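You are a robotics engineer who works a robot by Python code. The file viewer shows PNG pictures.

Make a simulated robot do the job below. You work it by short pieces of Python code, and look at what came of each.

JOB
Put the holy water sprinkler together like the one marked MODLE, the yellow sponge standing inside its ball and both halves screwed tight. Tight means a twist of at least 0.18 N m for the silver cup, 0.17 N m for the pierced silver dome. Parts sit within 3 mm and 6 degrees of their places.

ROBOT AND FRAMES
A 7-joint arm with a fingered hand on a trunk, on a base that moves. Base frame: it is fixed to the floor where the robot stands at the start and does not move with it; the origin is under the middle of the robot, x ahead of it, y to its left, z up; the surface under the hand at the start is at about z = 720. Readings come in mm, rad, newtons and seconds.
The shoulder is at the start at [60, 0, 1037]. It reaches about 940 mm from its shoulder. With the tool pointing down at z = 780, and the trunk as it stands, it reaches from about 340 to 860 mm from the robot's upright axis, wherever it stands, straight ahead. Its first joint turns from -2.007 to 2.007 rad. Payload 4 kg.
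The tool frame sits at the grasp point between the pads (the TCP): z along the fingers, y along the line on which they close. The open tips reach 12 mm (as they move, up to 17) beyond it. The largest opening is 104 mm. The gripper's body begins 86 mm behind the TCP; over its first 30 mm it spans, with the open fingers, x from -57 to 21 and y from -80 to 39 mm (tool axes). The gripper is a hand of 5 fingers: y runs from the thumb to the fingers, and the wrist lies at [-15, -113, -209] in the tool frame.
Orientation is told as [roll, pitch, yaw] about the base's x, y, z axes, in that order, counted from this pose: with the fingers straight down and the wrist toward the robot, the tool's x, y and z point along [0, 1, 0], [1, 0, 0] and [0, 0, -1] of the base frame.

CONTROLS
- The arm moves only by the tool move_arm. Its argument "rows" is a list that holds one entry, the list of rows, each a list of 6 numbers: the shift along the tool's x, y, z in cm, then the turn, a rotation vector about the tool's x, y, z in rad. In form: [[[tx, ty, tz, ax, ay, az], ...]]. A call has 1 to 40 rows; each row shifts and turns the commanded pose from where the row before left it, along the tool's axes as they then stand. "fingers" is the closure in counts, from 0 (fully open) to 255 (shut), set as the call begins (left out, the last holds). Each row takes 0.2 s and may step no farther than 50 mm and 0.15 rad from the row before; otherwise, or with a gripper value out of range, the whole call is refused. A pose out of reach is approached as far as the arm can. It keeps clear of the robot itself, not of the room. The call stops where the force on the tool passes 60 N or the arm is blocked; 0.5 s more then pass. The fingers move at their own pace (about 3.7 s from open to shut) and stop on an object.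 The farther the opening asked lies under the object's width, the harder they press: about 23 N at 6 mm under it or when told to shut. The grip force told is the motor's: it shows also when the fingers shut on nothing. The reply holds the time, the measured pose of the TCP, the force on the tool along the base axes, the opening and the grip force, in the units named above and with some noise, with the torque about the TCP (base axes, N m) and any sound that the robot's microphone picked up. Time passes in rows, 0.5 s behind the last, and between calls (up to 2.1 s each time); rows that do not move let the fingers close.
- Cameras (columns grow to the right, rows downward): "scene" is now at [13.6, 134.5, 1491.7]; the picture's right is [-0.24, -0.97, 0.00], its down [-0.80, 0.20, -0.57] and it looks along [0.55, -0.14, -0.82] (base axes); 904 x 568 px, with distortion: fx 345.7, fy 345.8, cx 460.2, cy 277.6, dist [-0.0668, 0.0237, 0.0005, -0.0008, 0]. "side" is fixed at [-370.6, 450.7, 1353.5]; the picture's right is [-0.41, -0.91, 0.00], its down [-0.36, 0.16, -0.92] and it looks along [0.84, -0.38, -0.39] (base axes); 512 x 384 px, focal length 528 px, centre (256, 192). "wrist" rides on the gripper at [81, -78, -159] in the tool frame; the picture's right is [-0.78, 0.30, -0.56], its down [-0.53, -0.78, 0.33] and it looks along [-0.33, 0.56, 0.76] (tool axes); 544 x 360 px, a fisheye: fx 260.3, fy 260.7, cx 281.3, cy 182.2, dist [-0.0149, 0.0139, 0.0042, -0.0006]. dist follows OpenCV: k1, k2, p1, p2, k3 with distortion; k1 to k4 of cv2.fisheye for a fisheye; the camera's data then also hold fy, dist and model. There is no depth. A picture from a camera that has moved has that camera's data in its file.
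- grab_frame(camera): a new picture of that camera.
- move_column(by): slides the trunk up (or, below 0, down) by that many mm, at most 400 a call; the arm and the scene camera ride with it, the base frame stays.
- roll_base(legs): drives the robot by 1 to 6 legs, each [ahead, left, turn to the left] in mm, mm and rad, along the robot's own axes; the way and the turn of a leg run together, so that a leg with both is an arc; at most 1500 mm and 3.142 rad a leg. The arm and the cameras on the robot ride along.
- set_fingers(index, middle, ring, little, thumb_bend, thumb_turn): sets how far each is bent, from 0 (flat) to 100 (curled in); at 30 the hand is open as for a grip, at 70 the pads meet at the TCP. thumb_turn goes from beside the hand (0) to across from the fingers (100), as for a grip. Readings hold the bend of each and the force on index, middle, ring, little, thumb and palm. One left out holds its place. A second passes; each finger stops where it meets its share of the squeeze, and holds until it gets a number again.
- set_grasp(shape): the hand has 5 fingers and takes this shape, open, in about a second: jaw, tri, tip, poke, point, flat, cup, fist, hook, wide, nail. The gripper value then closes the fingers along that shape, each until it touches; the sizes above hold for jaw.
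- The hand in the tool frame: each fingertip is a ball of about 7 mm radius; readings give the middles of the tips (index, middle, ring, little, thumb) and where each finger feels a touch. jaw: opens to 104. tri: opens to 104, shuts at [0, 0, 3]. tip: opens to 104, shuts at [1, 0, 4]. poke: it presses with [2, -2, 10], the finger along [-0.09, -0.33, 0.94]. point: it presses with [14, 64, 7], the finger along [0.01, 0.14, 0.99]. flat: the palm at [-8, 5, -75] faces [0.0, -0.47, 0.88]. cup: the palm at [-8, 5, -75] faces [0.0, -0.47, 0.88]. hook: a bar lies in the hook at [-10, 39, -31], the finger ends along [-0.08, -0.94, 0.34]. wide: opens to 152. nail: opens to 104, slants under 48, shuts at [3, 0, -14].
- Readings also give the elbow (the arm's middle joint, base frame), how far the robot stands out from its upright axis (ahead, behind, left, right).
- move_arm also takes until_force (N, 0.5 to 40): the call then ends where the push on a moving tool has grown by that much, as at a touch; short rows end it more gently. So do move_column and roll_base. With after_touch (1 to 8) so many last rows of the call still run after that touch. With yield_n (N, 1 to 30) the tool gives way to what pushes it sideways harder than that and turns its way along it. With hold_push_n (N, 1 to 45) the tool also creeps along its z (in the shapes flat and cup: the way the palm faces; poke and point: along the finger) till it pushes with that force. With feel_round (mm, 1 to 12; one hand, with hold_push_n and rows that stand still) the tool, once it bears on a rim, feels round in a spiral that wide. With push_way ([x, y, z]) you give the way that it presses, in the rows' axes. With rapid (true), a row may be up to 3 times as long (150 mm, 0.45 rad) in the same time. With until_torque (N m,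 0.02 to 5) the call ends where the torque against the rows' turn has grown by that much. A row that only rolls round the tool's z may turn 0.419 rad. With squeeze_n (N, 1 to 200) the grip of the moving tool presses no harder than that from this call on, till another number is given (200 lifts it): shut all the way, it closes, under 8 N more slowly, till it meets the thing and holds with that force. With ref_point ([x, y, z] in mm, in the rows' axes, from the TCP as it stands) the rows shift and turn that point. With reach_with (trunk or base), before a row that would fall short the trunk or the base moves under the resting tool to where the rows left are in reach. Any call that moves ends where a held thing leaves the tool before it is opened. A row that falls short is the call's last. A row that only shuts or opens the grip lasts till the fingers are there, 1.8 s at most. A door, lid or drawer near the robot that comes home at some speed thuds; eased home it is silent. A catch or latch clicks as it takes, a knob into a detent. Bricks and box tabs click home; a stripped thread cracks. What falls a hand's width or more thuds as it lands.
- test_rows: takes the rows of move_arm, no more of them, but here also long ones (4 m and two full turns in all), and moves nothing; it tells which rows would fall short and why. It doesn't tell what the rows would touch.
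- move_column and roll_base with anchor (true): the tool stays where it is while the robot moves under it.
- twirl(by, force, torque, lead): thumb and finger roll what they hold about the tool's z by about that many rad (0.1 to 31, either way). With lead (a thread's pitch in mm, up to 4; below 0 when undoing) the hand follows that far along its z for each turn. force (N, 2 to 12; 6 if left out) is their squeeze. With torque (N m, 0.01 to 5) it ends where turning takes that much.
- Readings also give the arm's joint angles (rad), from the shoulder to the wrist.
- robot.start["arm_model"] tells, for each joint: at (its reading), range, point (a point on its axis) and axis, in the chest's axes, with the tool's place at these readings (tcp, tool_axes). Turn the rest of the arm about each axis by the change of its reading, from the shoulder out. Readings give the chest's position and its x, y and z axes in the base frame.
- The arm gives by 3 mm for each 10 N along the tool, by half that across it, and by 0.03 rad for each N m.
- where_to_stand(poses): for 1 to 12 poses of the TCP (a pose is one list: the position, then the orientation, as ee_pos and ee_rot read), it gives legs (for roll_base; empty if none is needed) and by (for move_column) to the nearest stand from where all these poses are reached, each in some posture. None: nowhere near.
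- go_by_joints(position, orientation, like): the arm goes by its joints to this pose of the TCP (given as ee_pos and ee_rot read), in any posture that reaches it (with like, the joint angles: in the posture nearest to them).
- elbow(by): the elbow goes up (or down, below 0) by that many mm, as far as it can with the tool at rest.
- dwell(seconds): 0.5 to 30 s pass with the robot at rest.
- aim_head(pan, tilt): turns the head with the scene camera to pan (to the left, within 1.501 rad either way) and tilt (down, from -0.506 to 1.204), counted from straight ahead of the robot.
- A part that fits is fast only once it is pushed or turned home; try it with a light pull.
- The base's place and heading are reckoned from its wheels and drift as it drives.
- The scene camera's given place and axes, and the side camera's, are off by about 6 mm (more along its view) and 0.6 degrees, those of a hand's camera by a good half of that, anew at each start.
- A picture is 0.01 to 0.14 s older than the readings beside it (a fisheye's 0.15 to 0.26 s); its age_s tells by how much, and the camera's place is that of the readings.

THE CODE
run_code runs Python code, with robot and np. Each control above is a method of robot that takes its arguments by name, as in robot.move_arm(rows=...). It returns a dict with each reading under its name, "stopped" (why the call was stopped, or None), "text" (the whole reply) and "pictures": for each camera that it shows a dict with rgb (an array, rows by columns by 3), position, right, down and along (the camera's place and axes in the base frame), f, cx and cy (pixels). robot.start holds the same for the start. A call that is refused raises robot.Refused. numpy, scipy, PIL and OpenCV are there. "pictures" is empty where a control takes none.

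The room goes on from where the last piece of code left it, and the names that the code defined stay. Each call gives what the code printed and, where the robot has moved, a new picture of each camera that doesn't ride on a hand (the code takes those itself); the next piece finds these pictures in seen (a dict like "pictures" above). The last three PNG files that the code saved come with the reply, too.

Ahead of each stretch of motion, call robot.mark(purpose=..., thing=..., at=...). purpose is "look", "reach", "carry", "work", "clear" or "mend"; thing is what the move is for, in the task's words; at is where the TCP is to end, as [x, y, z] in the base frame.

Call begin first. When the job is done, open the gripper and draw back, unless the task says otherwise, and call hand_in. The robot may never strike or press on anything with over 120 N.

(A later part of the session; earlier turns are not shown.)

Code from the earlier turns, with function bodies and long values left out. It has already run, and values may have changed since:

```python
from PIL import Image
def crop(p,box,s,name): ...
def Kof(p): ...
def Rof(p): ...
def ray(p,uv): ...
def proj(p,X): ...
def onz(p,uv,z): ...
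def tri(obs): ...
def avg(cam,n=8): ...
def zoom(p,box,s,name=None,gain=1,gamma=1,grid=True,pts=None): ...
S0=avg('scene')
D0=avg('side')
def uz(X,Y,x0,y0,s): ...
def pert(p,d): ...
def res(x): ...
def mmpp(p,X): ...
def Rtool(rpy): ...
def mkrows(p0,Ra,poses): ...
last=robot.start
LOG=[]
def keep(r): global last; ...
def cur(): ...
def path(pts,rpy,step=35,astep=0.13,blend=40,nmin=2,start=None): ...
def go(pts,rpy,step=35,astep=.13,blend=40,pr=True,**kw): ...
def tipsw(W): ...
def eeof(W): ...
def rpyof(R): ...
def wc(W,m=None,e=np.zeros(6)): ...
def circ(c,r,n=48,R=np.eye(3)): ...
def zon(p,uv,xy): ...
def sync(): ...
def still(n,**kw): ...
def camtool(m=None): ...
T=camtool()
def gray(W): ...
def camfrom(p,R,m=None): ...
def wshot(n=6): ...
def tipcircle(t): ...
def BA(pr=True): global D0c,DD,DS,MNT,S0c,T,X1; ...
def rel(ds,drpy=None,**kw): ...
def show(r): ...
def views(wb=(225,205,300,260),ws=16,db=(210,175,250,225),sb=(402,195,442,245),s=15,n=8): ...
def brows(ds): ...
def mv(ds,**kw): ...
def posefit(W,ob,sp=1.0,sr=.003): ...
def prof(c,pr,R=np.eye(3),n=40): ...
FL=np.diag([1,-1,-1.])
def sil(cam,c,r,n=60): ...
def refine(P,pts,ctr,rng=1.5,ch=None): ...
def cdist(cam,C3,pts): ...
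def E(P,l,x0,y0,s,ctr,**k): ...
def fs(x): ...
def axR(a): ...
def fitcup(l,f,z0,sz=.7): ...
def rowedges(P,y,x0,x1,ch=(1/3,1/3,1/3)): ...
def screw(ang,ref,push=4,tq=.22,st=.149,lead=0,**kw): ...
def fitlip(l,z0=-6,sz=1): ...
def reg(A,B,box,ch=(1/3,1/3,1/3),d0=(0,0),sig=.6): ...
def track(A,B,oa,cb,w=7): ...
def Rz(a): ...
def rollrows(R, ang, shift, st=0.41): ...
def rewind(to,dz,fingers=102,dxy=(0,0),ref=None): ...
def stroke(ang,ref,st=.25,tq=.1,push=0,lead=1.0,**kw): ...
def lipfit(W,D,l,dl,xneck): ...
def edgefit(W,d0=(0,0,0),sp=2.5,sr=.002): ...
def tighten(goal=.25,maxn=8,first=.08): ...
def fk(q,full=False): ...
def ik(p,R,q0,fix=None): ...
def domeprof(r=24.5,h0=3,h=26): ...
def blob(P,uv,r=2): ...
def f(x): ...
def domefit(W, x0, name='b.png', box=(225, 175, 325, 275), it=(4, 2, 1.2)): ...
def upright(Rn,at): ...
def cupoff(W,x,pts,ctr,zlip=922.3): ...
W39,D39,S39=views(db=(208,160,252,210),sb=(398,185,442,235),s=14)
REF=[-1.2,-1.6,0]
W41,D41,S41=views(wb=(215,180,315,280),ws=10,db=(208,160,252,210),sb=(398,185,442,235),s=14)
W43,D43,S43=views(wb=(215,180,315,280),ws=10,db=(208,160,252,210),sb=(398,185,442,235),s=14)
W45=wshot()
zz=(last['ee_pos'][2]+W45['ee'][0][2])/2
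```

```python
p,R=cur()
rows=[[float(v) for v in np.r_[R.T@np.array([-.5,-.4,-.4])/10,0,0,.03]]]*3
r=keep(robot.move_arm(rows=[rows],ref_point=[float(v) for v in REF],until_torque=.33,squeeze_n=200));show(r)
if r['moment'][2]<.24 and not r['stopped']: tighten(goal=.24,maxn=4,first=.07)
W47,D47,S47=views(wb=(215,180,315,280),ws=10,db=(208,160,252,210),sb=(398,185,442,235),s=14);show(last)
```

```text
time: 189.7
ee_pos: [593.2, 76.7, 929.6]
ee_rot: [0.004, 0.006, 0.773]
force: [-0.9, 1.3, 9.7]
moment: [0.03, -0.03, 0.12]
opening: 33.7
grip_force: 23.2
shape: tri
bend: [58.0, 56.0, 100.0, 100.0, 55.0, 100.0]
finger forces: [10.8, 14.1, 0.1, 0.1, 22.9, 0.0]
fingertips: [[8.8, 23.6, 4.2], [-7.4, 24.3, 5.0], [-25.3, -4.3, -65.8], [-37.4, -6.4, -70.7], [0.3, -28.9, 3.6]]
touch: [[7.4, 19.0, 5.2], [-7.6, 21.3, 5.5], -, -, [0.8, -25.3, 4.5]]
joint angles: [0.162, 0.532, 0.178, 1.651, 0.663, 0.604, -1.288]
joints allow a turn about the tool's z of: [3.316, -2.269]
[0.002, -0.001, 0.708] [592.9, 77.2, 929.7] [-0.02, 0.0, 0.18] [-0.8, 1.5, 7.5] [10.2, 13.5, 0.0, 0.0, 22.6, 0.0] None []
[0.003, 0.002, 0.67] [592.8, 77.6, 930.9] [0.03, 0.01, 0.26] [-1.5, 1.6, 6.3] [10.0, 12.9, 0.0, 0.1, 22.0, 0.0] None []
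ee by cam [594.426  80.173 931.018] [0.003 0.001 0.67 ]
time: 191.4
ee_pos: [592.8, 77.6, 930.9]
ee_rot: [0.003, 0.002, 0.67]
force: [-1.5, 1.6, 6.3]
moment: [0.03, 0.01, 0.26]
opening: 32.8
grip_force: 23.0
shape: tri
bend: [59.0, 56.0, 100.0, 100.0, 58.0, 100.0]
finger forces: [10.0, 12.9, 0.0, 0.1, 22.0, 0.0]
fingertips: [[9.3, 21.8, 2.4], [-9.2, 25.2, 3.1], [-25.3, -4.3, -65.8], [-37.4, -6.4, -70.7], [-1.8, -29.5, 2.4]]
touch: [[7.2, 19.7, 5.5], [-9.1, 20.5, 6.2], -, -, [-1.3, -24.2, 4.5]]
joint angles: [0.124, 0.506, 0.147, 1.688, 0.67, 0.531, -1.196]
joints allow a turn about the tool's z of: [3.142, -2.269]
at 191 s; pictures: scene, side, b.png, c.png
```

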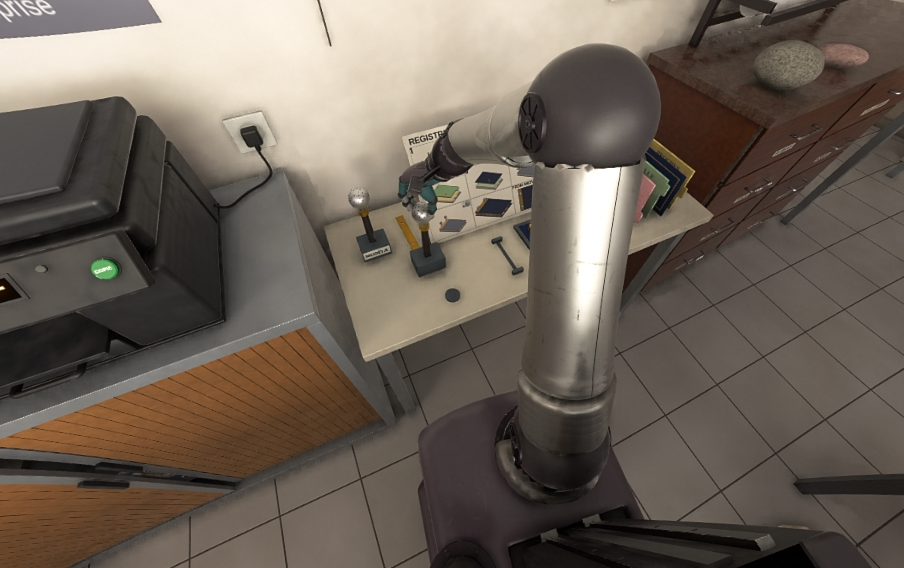

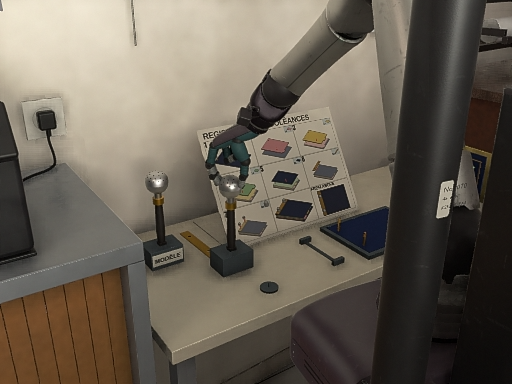

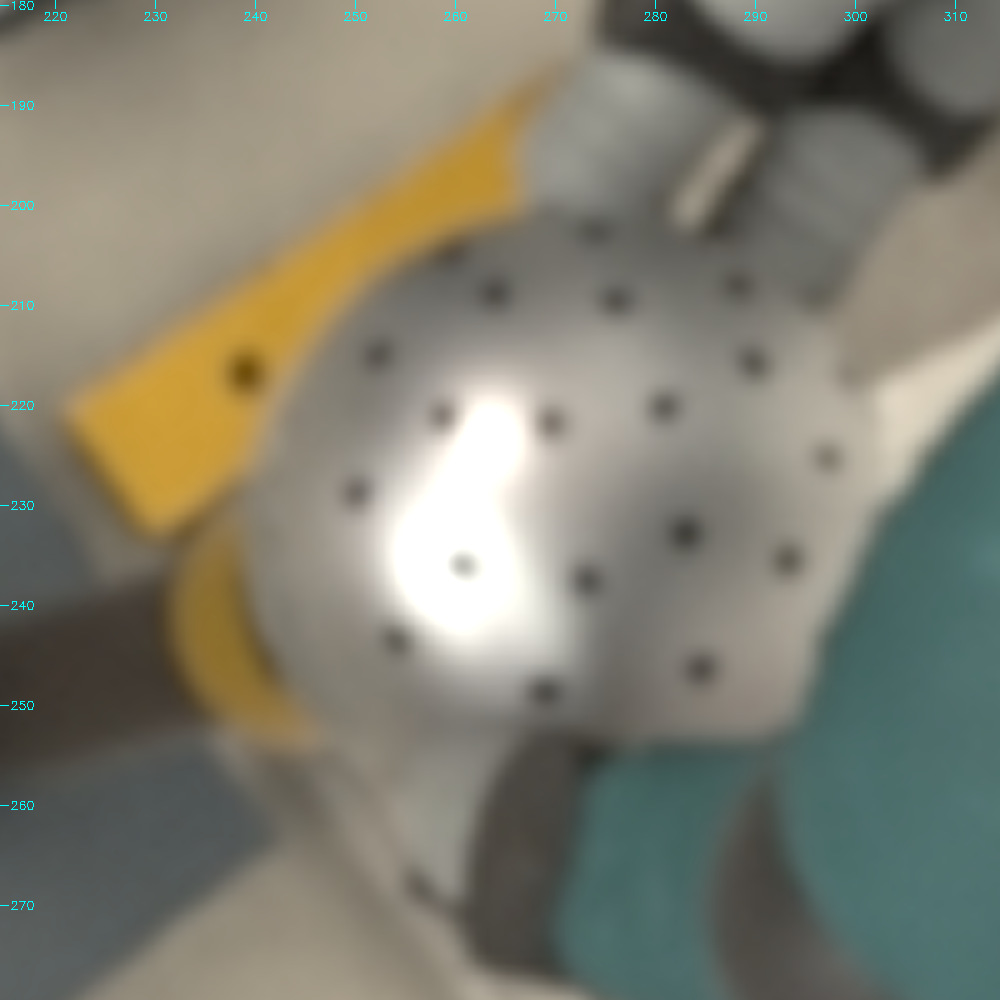

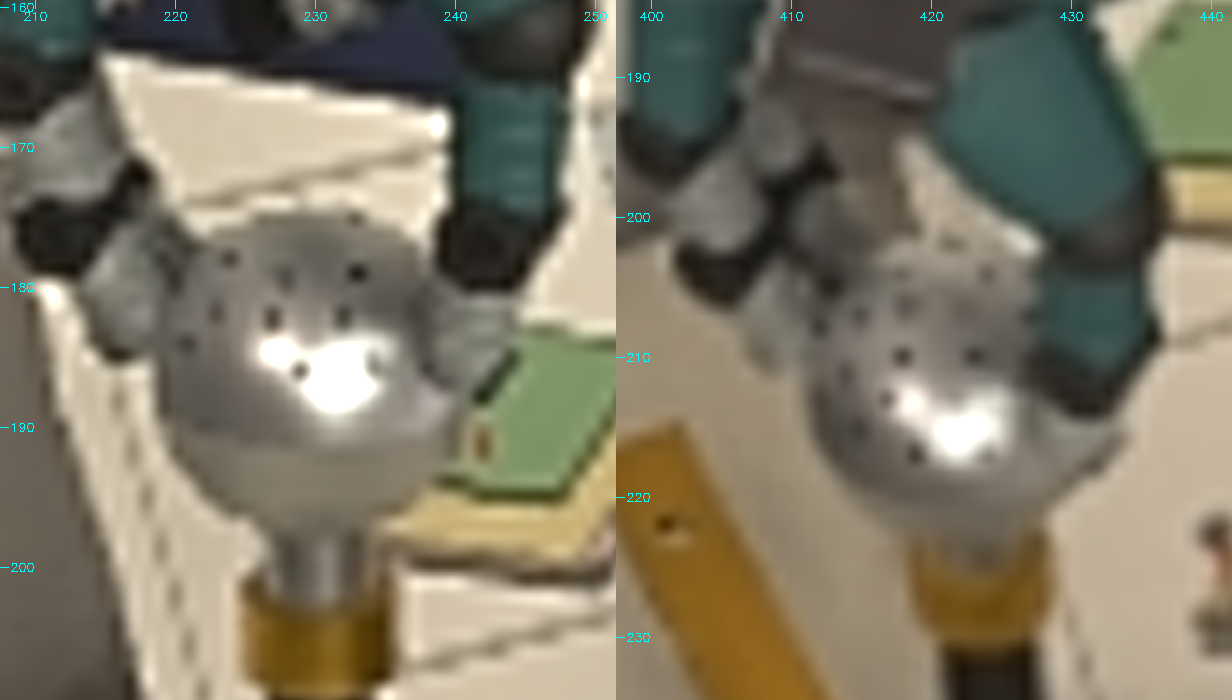

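```python
tighten(goal=.24,maxn=1,first=.03);print(last['text'])
print([ (l['time'],[x for x in l['text'].split('\n') if not x.split(':')[0] in l]) for l in LOG if any(w in l['text'] for w in ('sound','crack','thud','click','heard'))])
```

```text
[0.001, 0.003, 0.636] [593.2, 77.5, 930.8] [0.01, -0.03, 0.26] [-1.4, 2.0, 8.5] [11.2, 12.7, 0.1, 0.1, 22.3, 0.0] None []
time: 192.5
ee_pos: [593.2, 77.5, 930.8]
ee_rot: [0.001, 0.003, 0.636]
force: [-1.4, 2.0, 8.5]
moment: [0.01, -0.03, 0.26]
opening: 32.9
grip_force: 23.2
shape: tri
bend: [59.0, 56.0, 100.0, 100.0, 58.0, 100.0]
finger forces: [11.2, 12.7, 0.1, 0.1, 22.3, 0.0]
fingertips: [[9.3, 21.8, 2.4], [-9.2, 25.2, 3.1], [-25.3, -4.3, -65.8], [-37.4, -6.4, -70.7], [-0.9, -29.6, 3.9]]
touch: [[7.0, 19.0, 4.9], [-8.7, 20.5, 6.5], -, -, [-0.7, -24.8, 4.2]]
joint angles: [0.105, 0.501, 0.131, 1.696, 0.665, 0.51, -1.157]
elbow: [228.8, -20.2, 1342.4]
joints allow a turn about the tool's z of: [3.142, -2.443]
trunk travel left (down, up): [-617.0, 373.0]
robot x, y, heading: [2.0, -0.3, 0.001]
stands out: [654.0, 276.0, 276.0, 276.0]
chest position: [1.7, 0.3, 1036.1]
chest axes: [[1.0, 0.0, -0.0007], [0.0, 1.0, -0.0007], [0.0007, 0.0007, 1.0]]
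head pan, tilt: [-0.246, 0.969]
[]
at 192 s; pictures: scene, side
```

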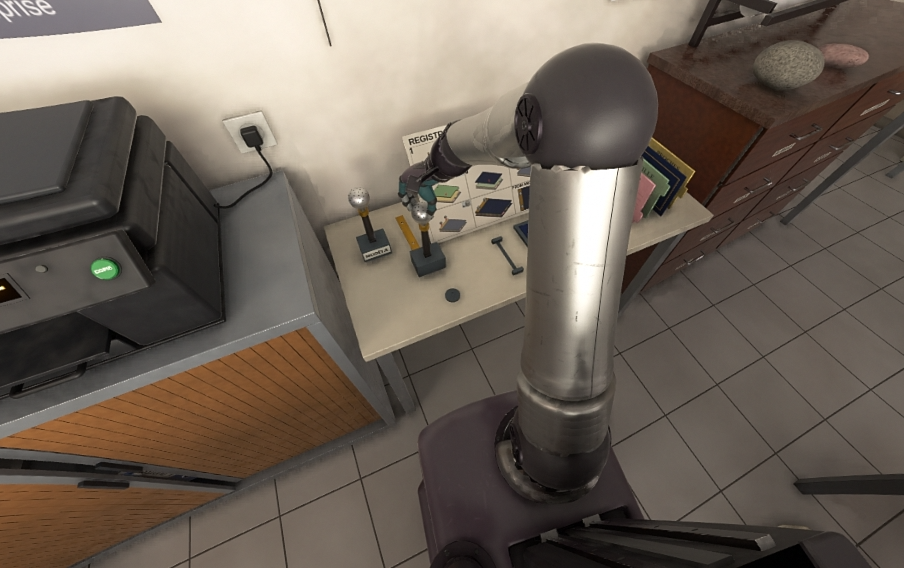

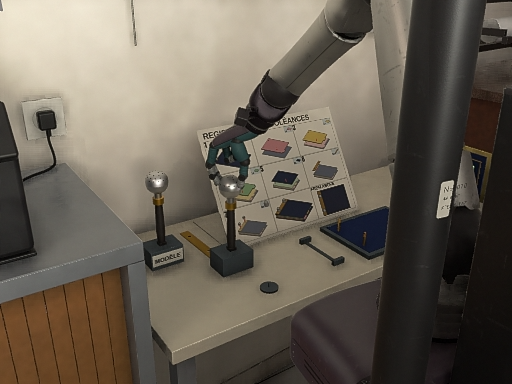

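```python
robot.mark(purpose='clear',thing='holy water sprinkler',at=[520,-10,1030])
r=keep(robot.move_arm(rows=[[[0.]*6]],fingers=105));print(r['opening'],r['finger forces'],r['force'])
p,R=cur()
go([[p[0],p[1],1010],[520,-10,1030]],R,step=28,blend=35,fingers=0)
W48=wshot();D48=avg('side');S48=avg('scene')
zoom(D48,(135,160,265,290),8,'a.png',gain=1.4)
zoom(W48,(0,0,544,360),2.5,'b.png',gain=1.6)
Image.fromarray(np.vstack([zoom(S0,(320,90,720,370),2.5),zoom(S48,(320,90,720,370),2.5)])).save('c.png')
for nm,bx in dict(stand=(205,255,260,280),foot=(223,243,239,254),top=(229,211,237,218),model=(142,168,186,272),board=(250,190,320,240),tool=(296,232,348,268)).items(): print(nm,reg(D0,D48,bx))
```

```text
60.5 [0.0, 0.0, 0.0, 0.0, 0.0, 0.1] [-0.9, -0.3, -0.3]
time: 198.3
ee_pos: [518.2, -8.1, 1023.2]
ee_rot: [0.002, 0.006, 0.629]
force: [0.4, -0.1, -0.4]
moment: [0.02, 0.01, 0.01]
opening: 98.1
grip_force: 0.1
shape: tri
bend: [30.0, 30.0, 95.0, 96.0, 34.0, 97.0]
finger forces: [0.1, 0.0, 0.0, 0.1, 0.0, 0.0]
fingertips: [[8.7, 58.6, 3.1], [-8.5, 59.7, 3.7], [-25.4, -6.7, -55.5], [-35.6, -8.7, -61.4], [-0.2, -59.2, 1.8]]
joint angles: [0.272, 0.192, 0.045, 1.813, 0.667, 0.803, -1.248]
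joints allow a turn about the tool's z of: [0.524, -2.269]
ee by cam [ 517.854   -8.552 1022.906] [0.001 0.005 0.627]
stand (array([-0.03,  0.07]), np.float64(3.7))
foot (array([ 0.08, -0.03]), np.float64(1.8))
top (array([-0.02,  1.17]), np.float64(1.1))
model (array([ 0.01, -0.  ]), np.float64(1.4))
board (array([-0.01,  0.  ]), np.float64(1.6))
tool (array([-0., -0.]), np.float64(3.5))
at 198 s; pictures: scene, side, a.png, b.png, c.png
```

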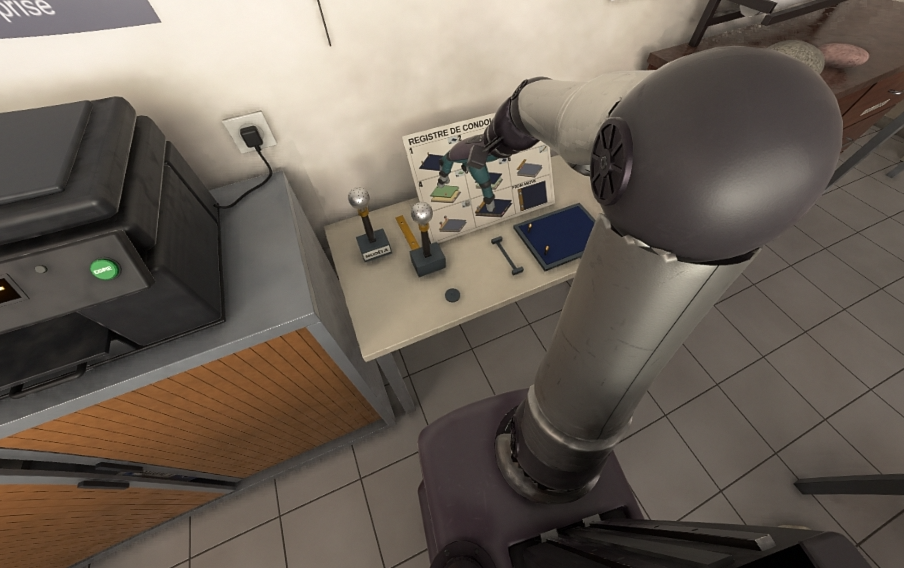

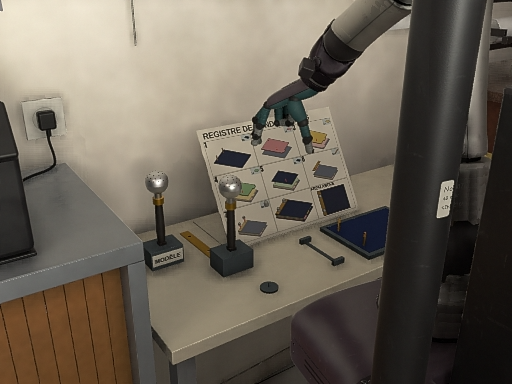

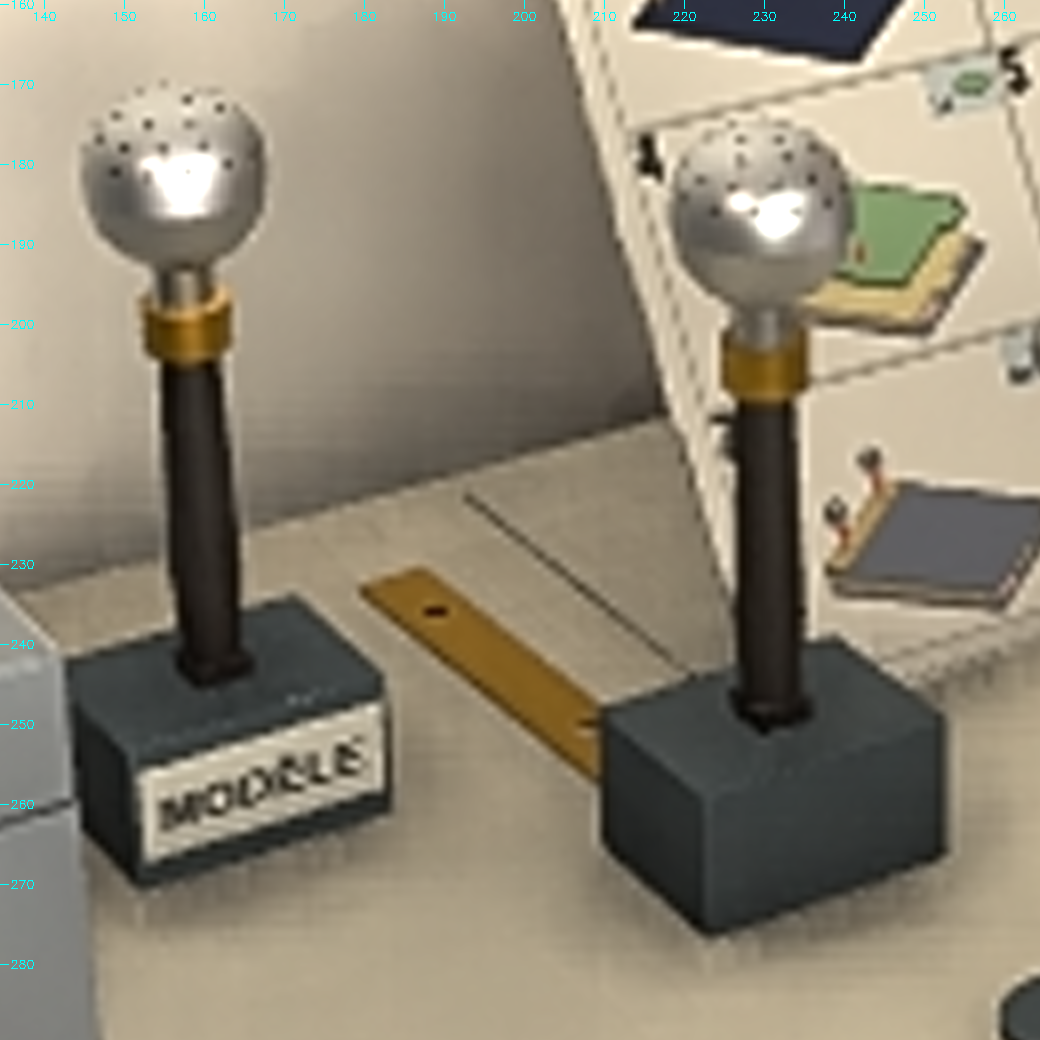

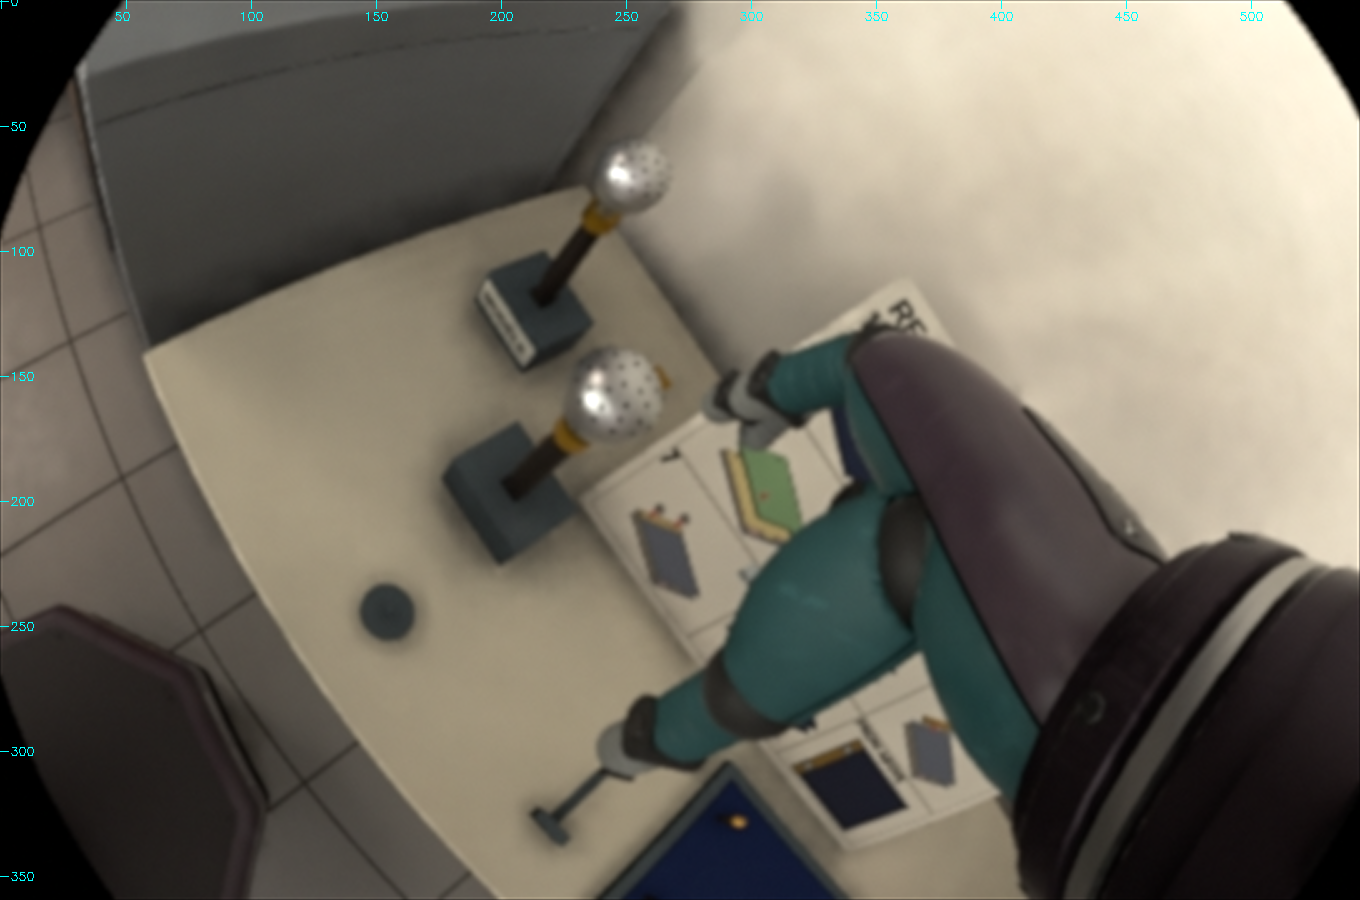

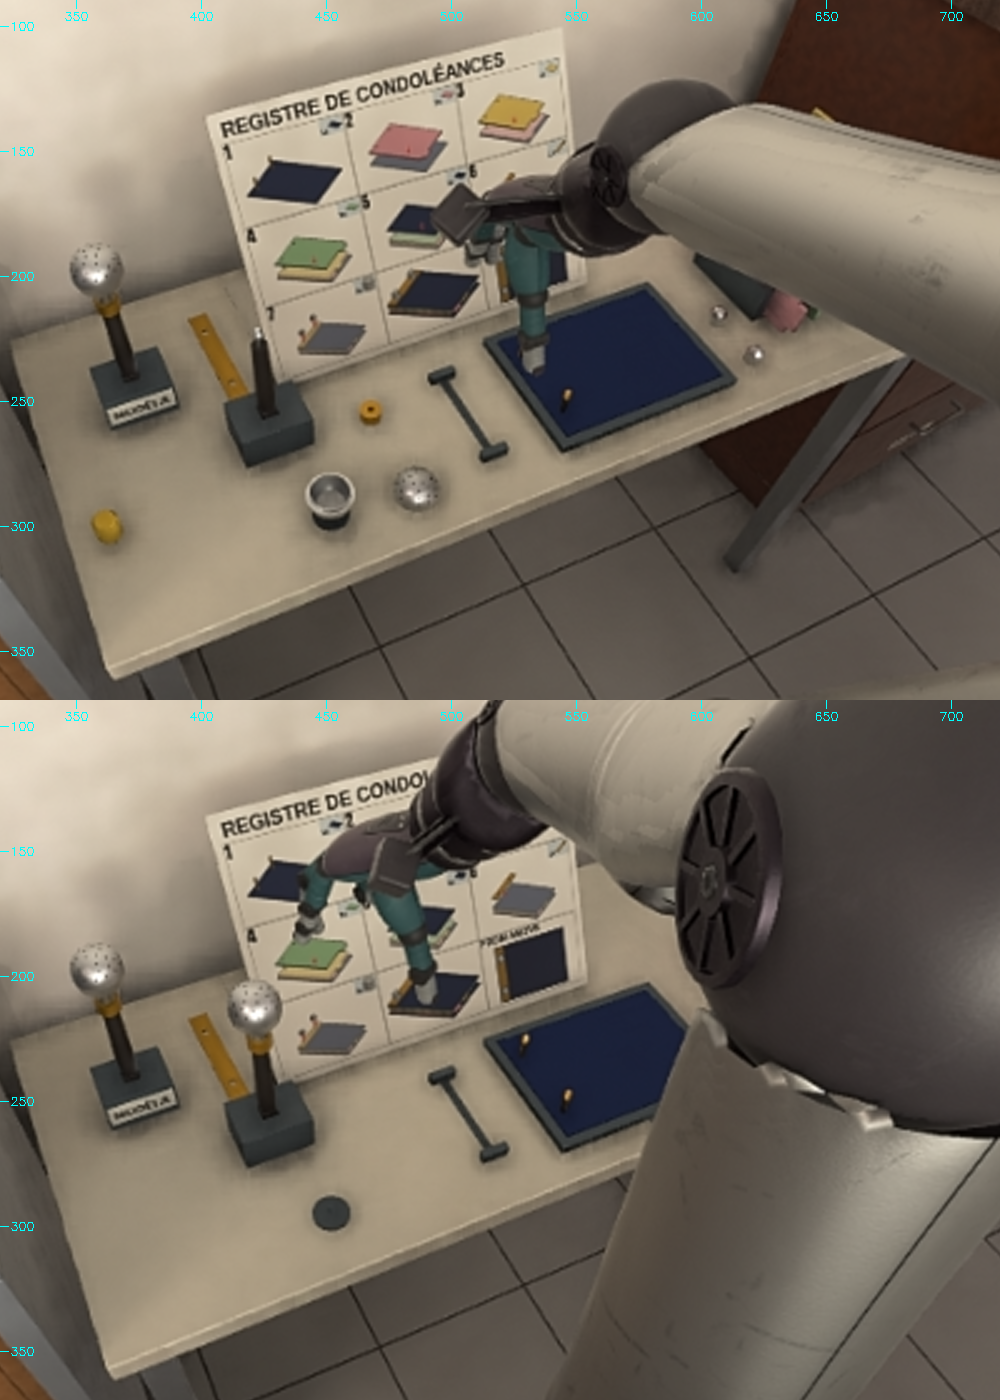

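Request:
hand_in()

```text
Handed in.
```

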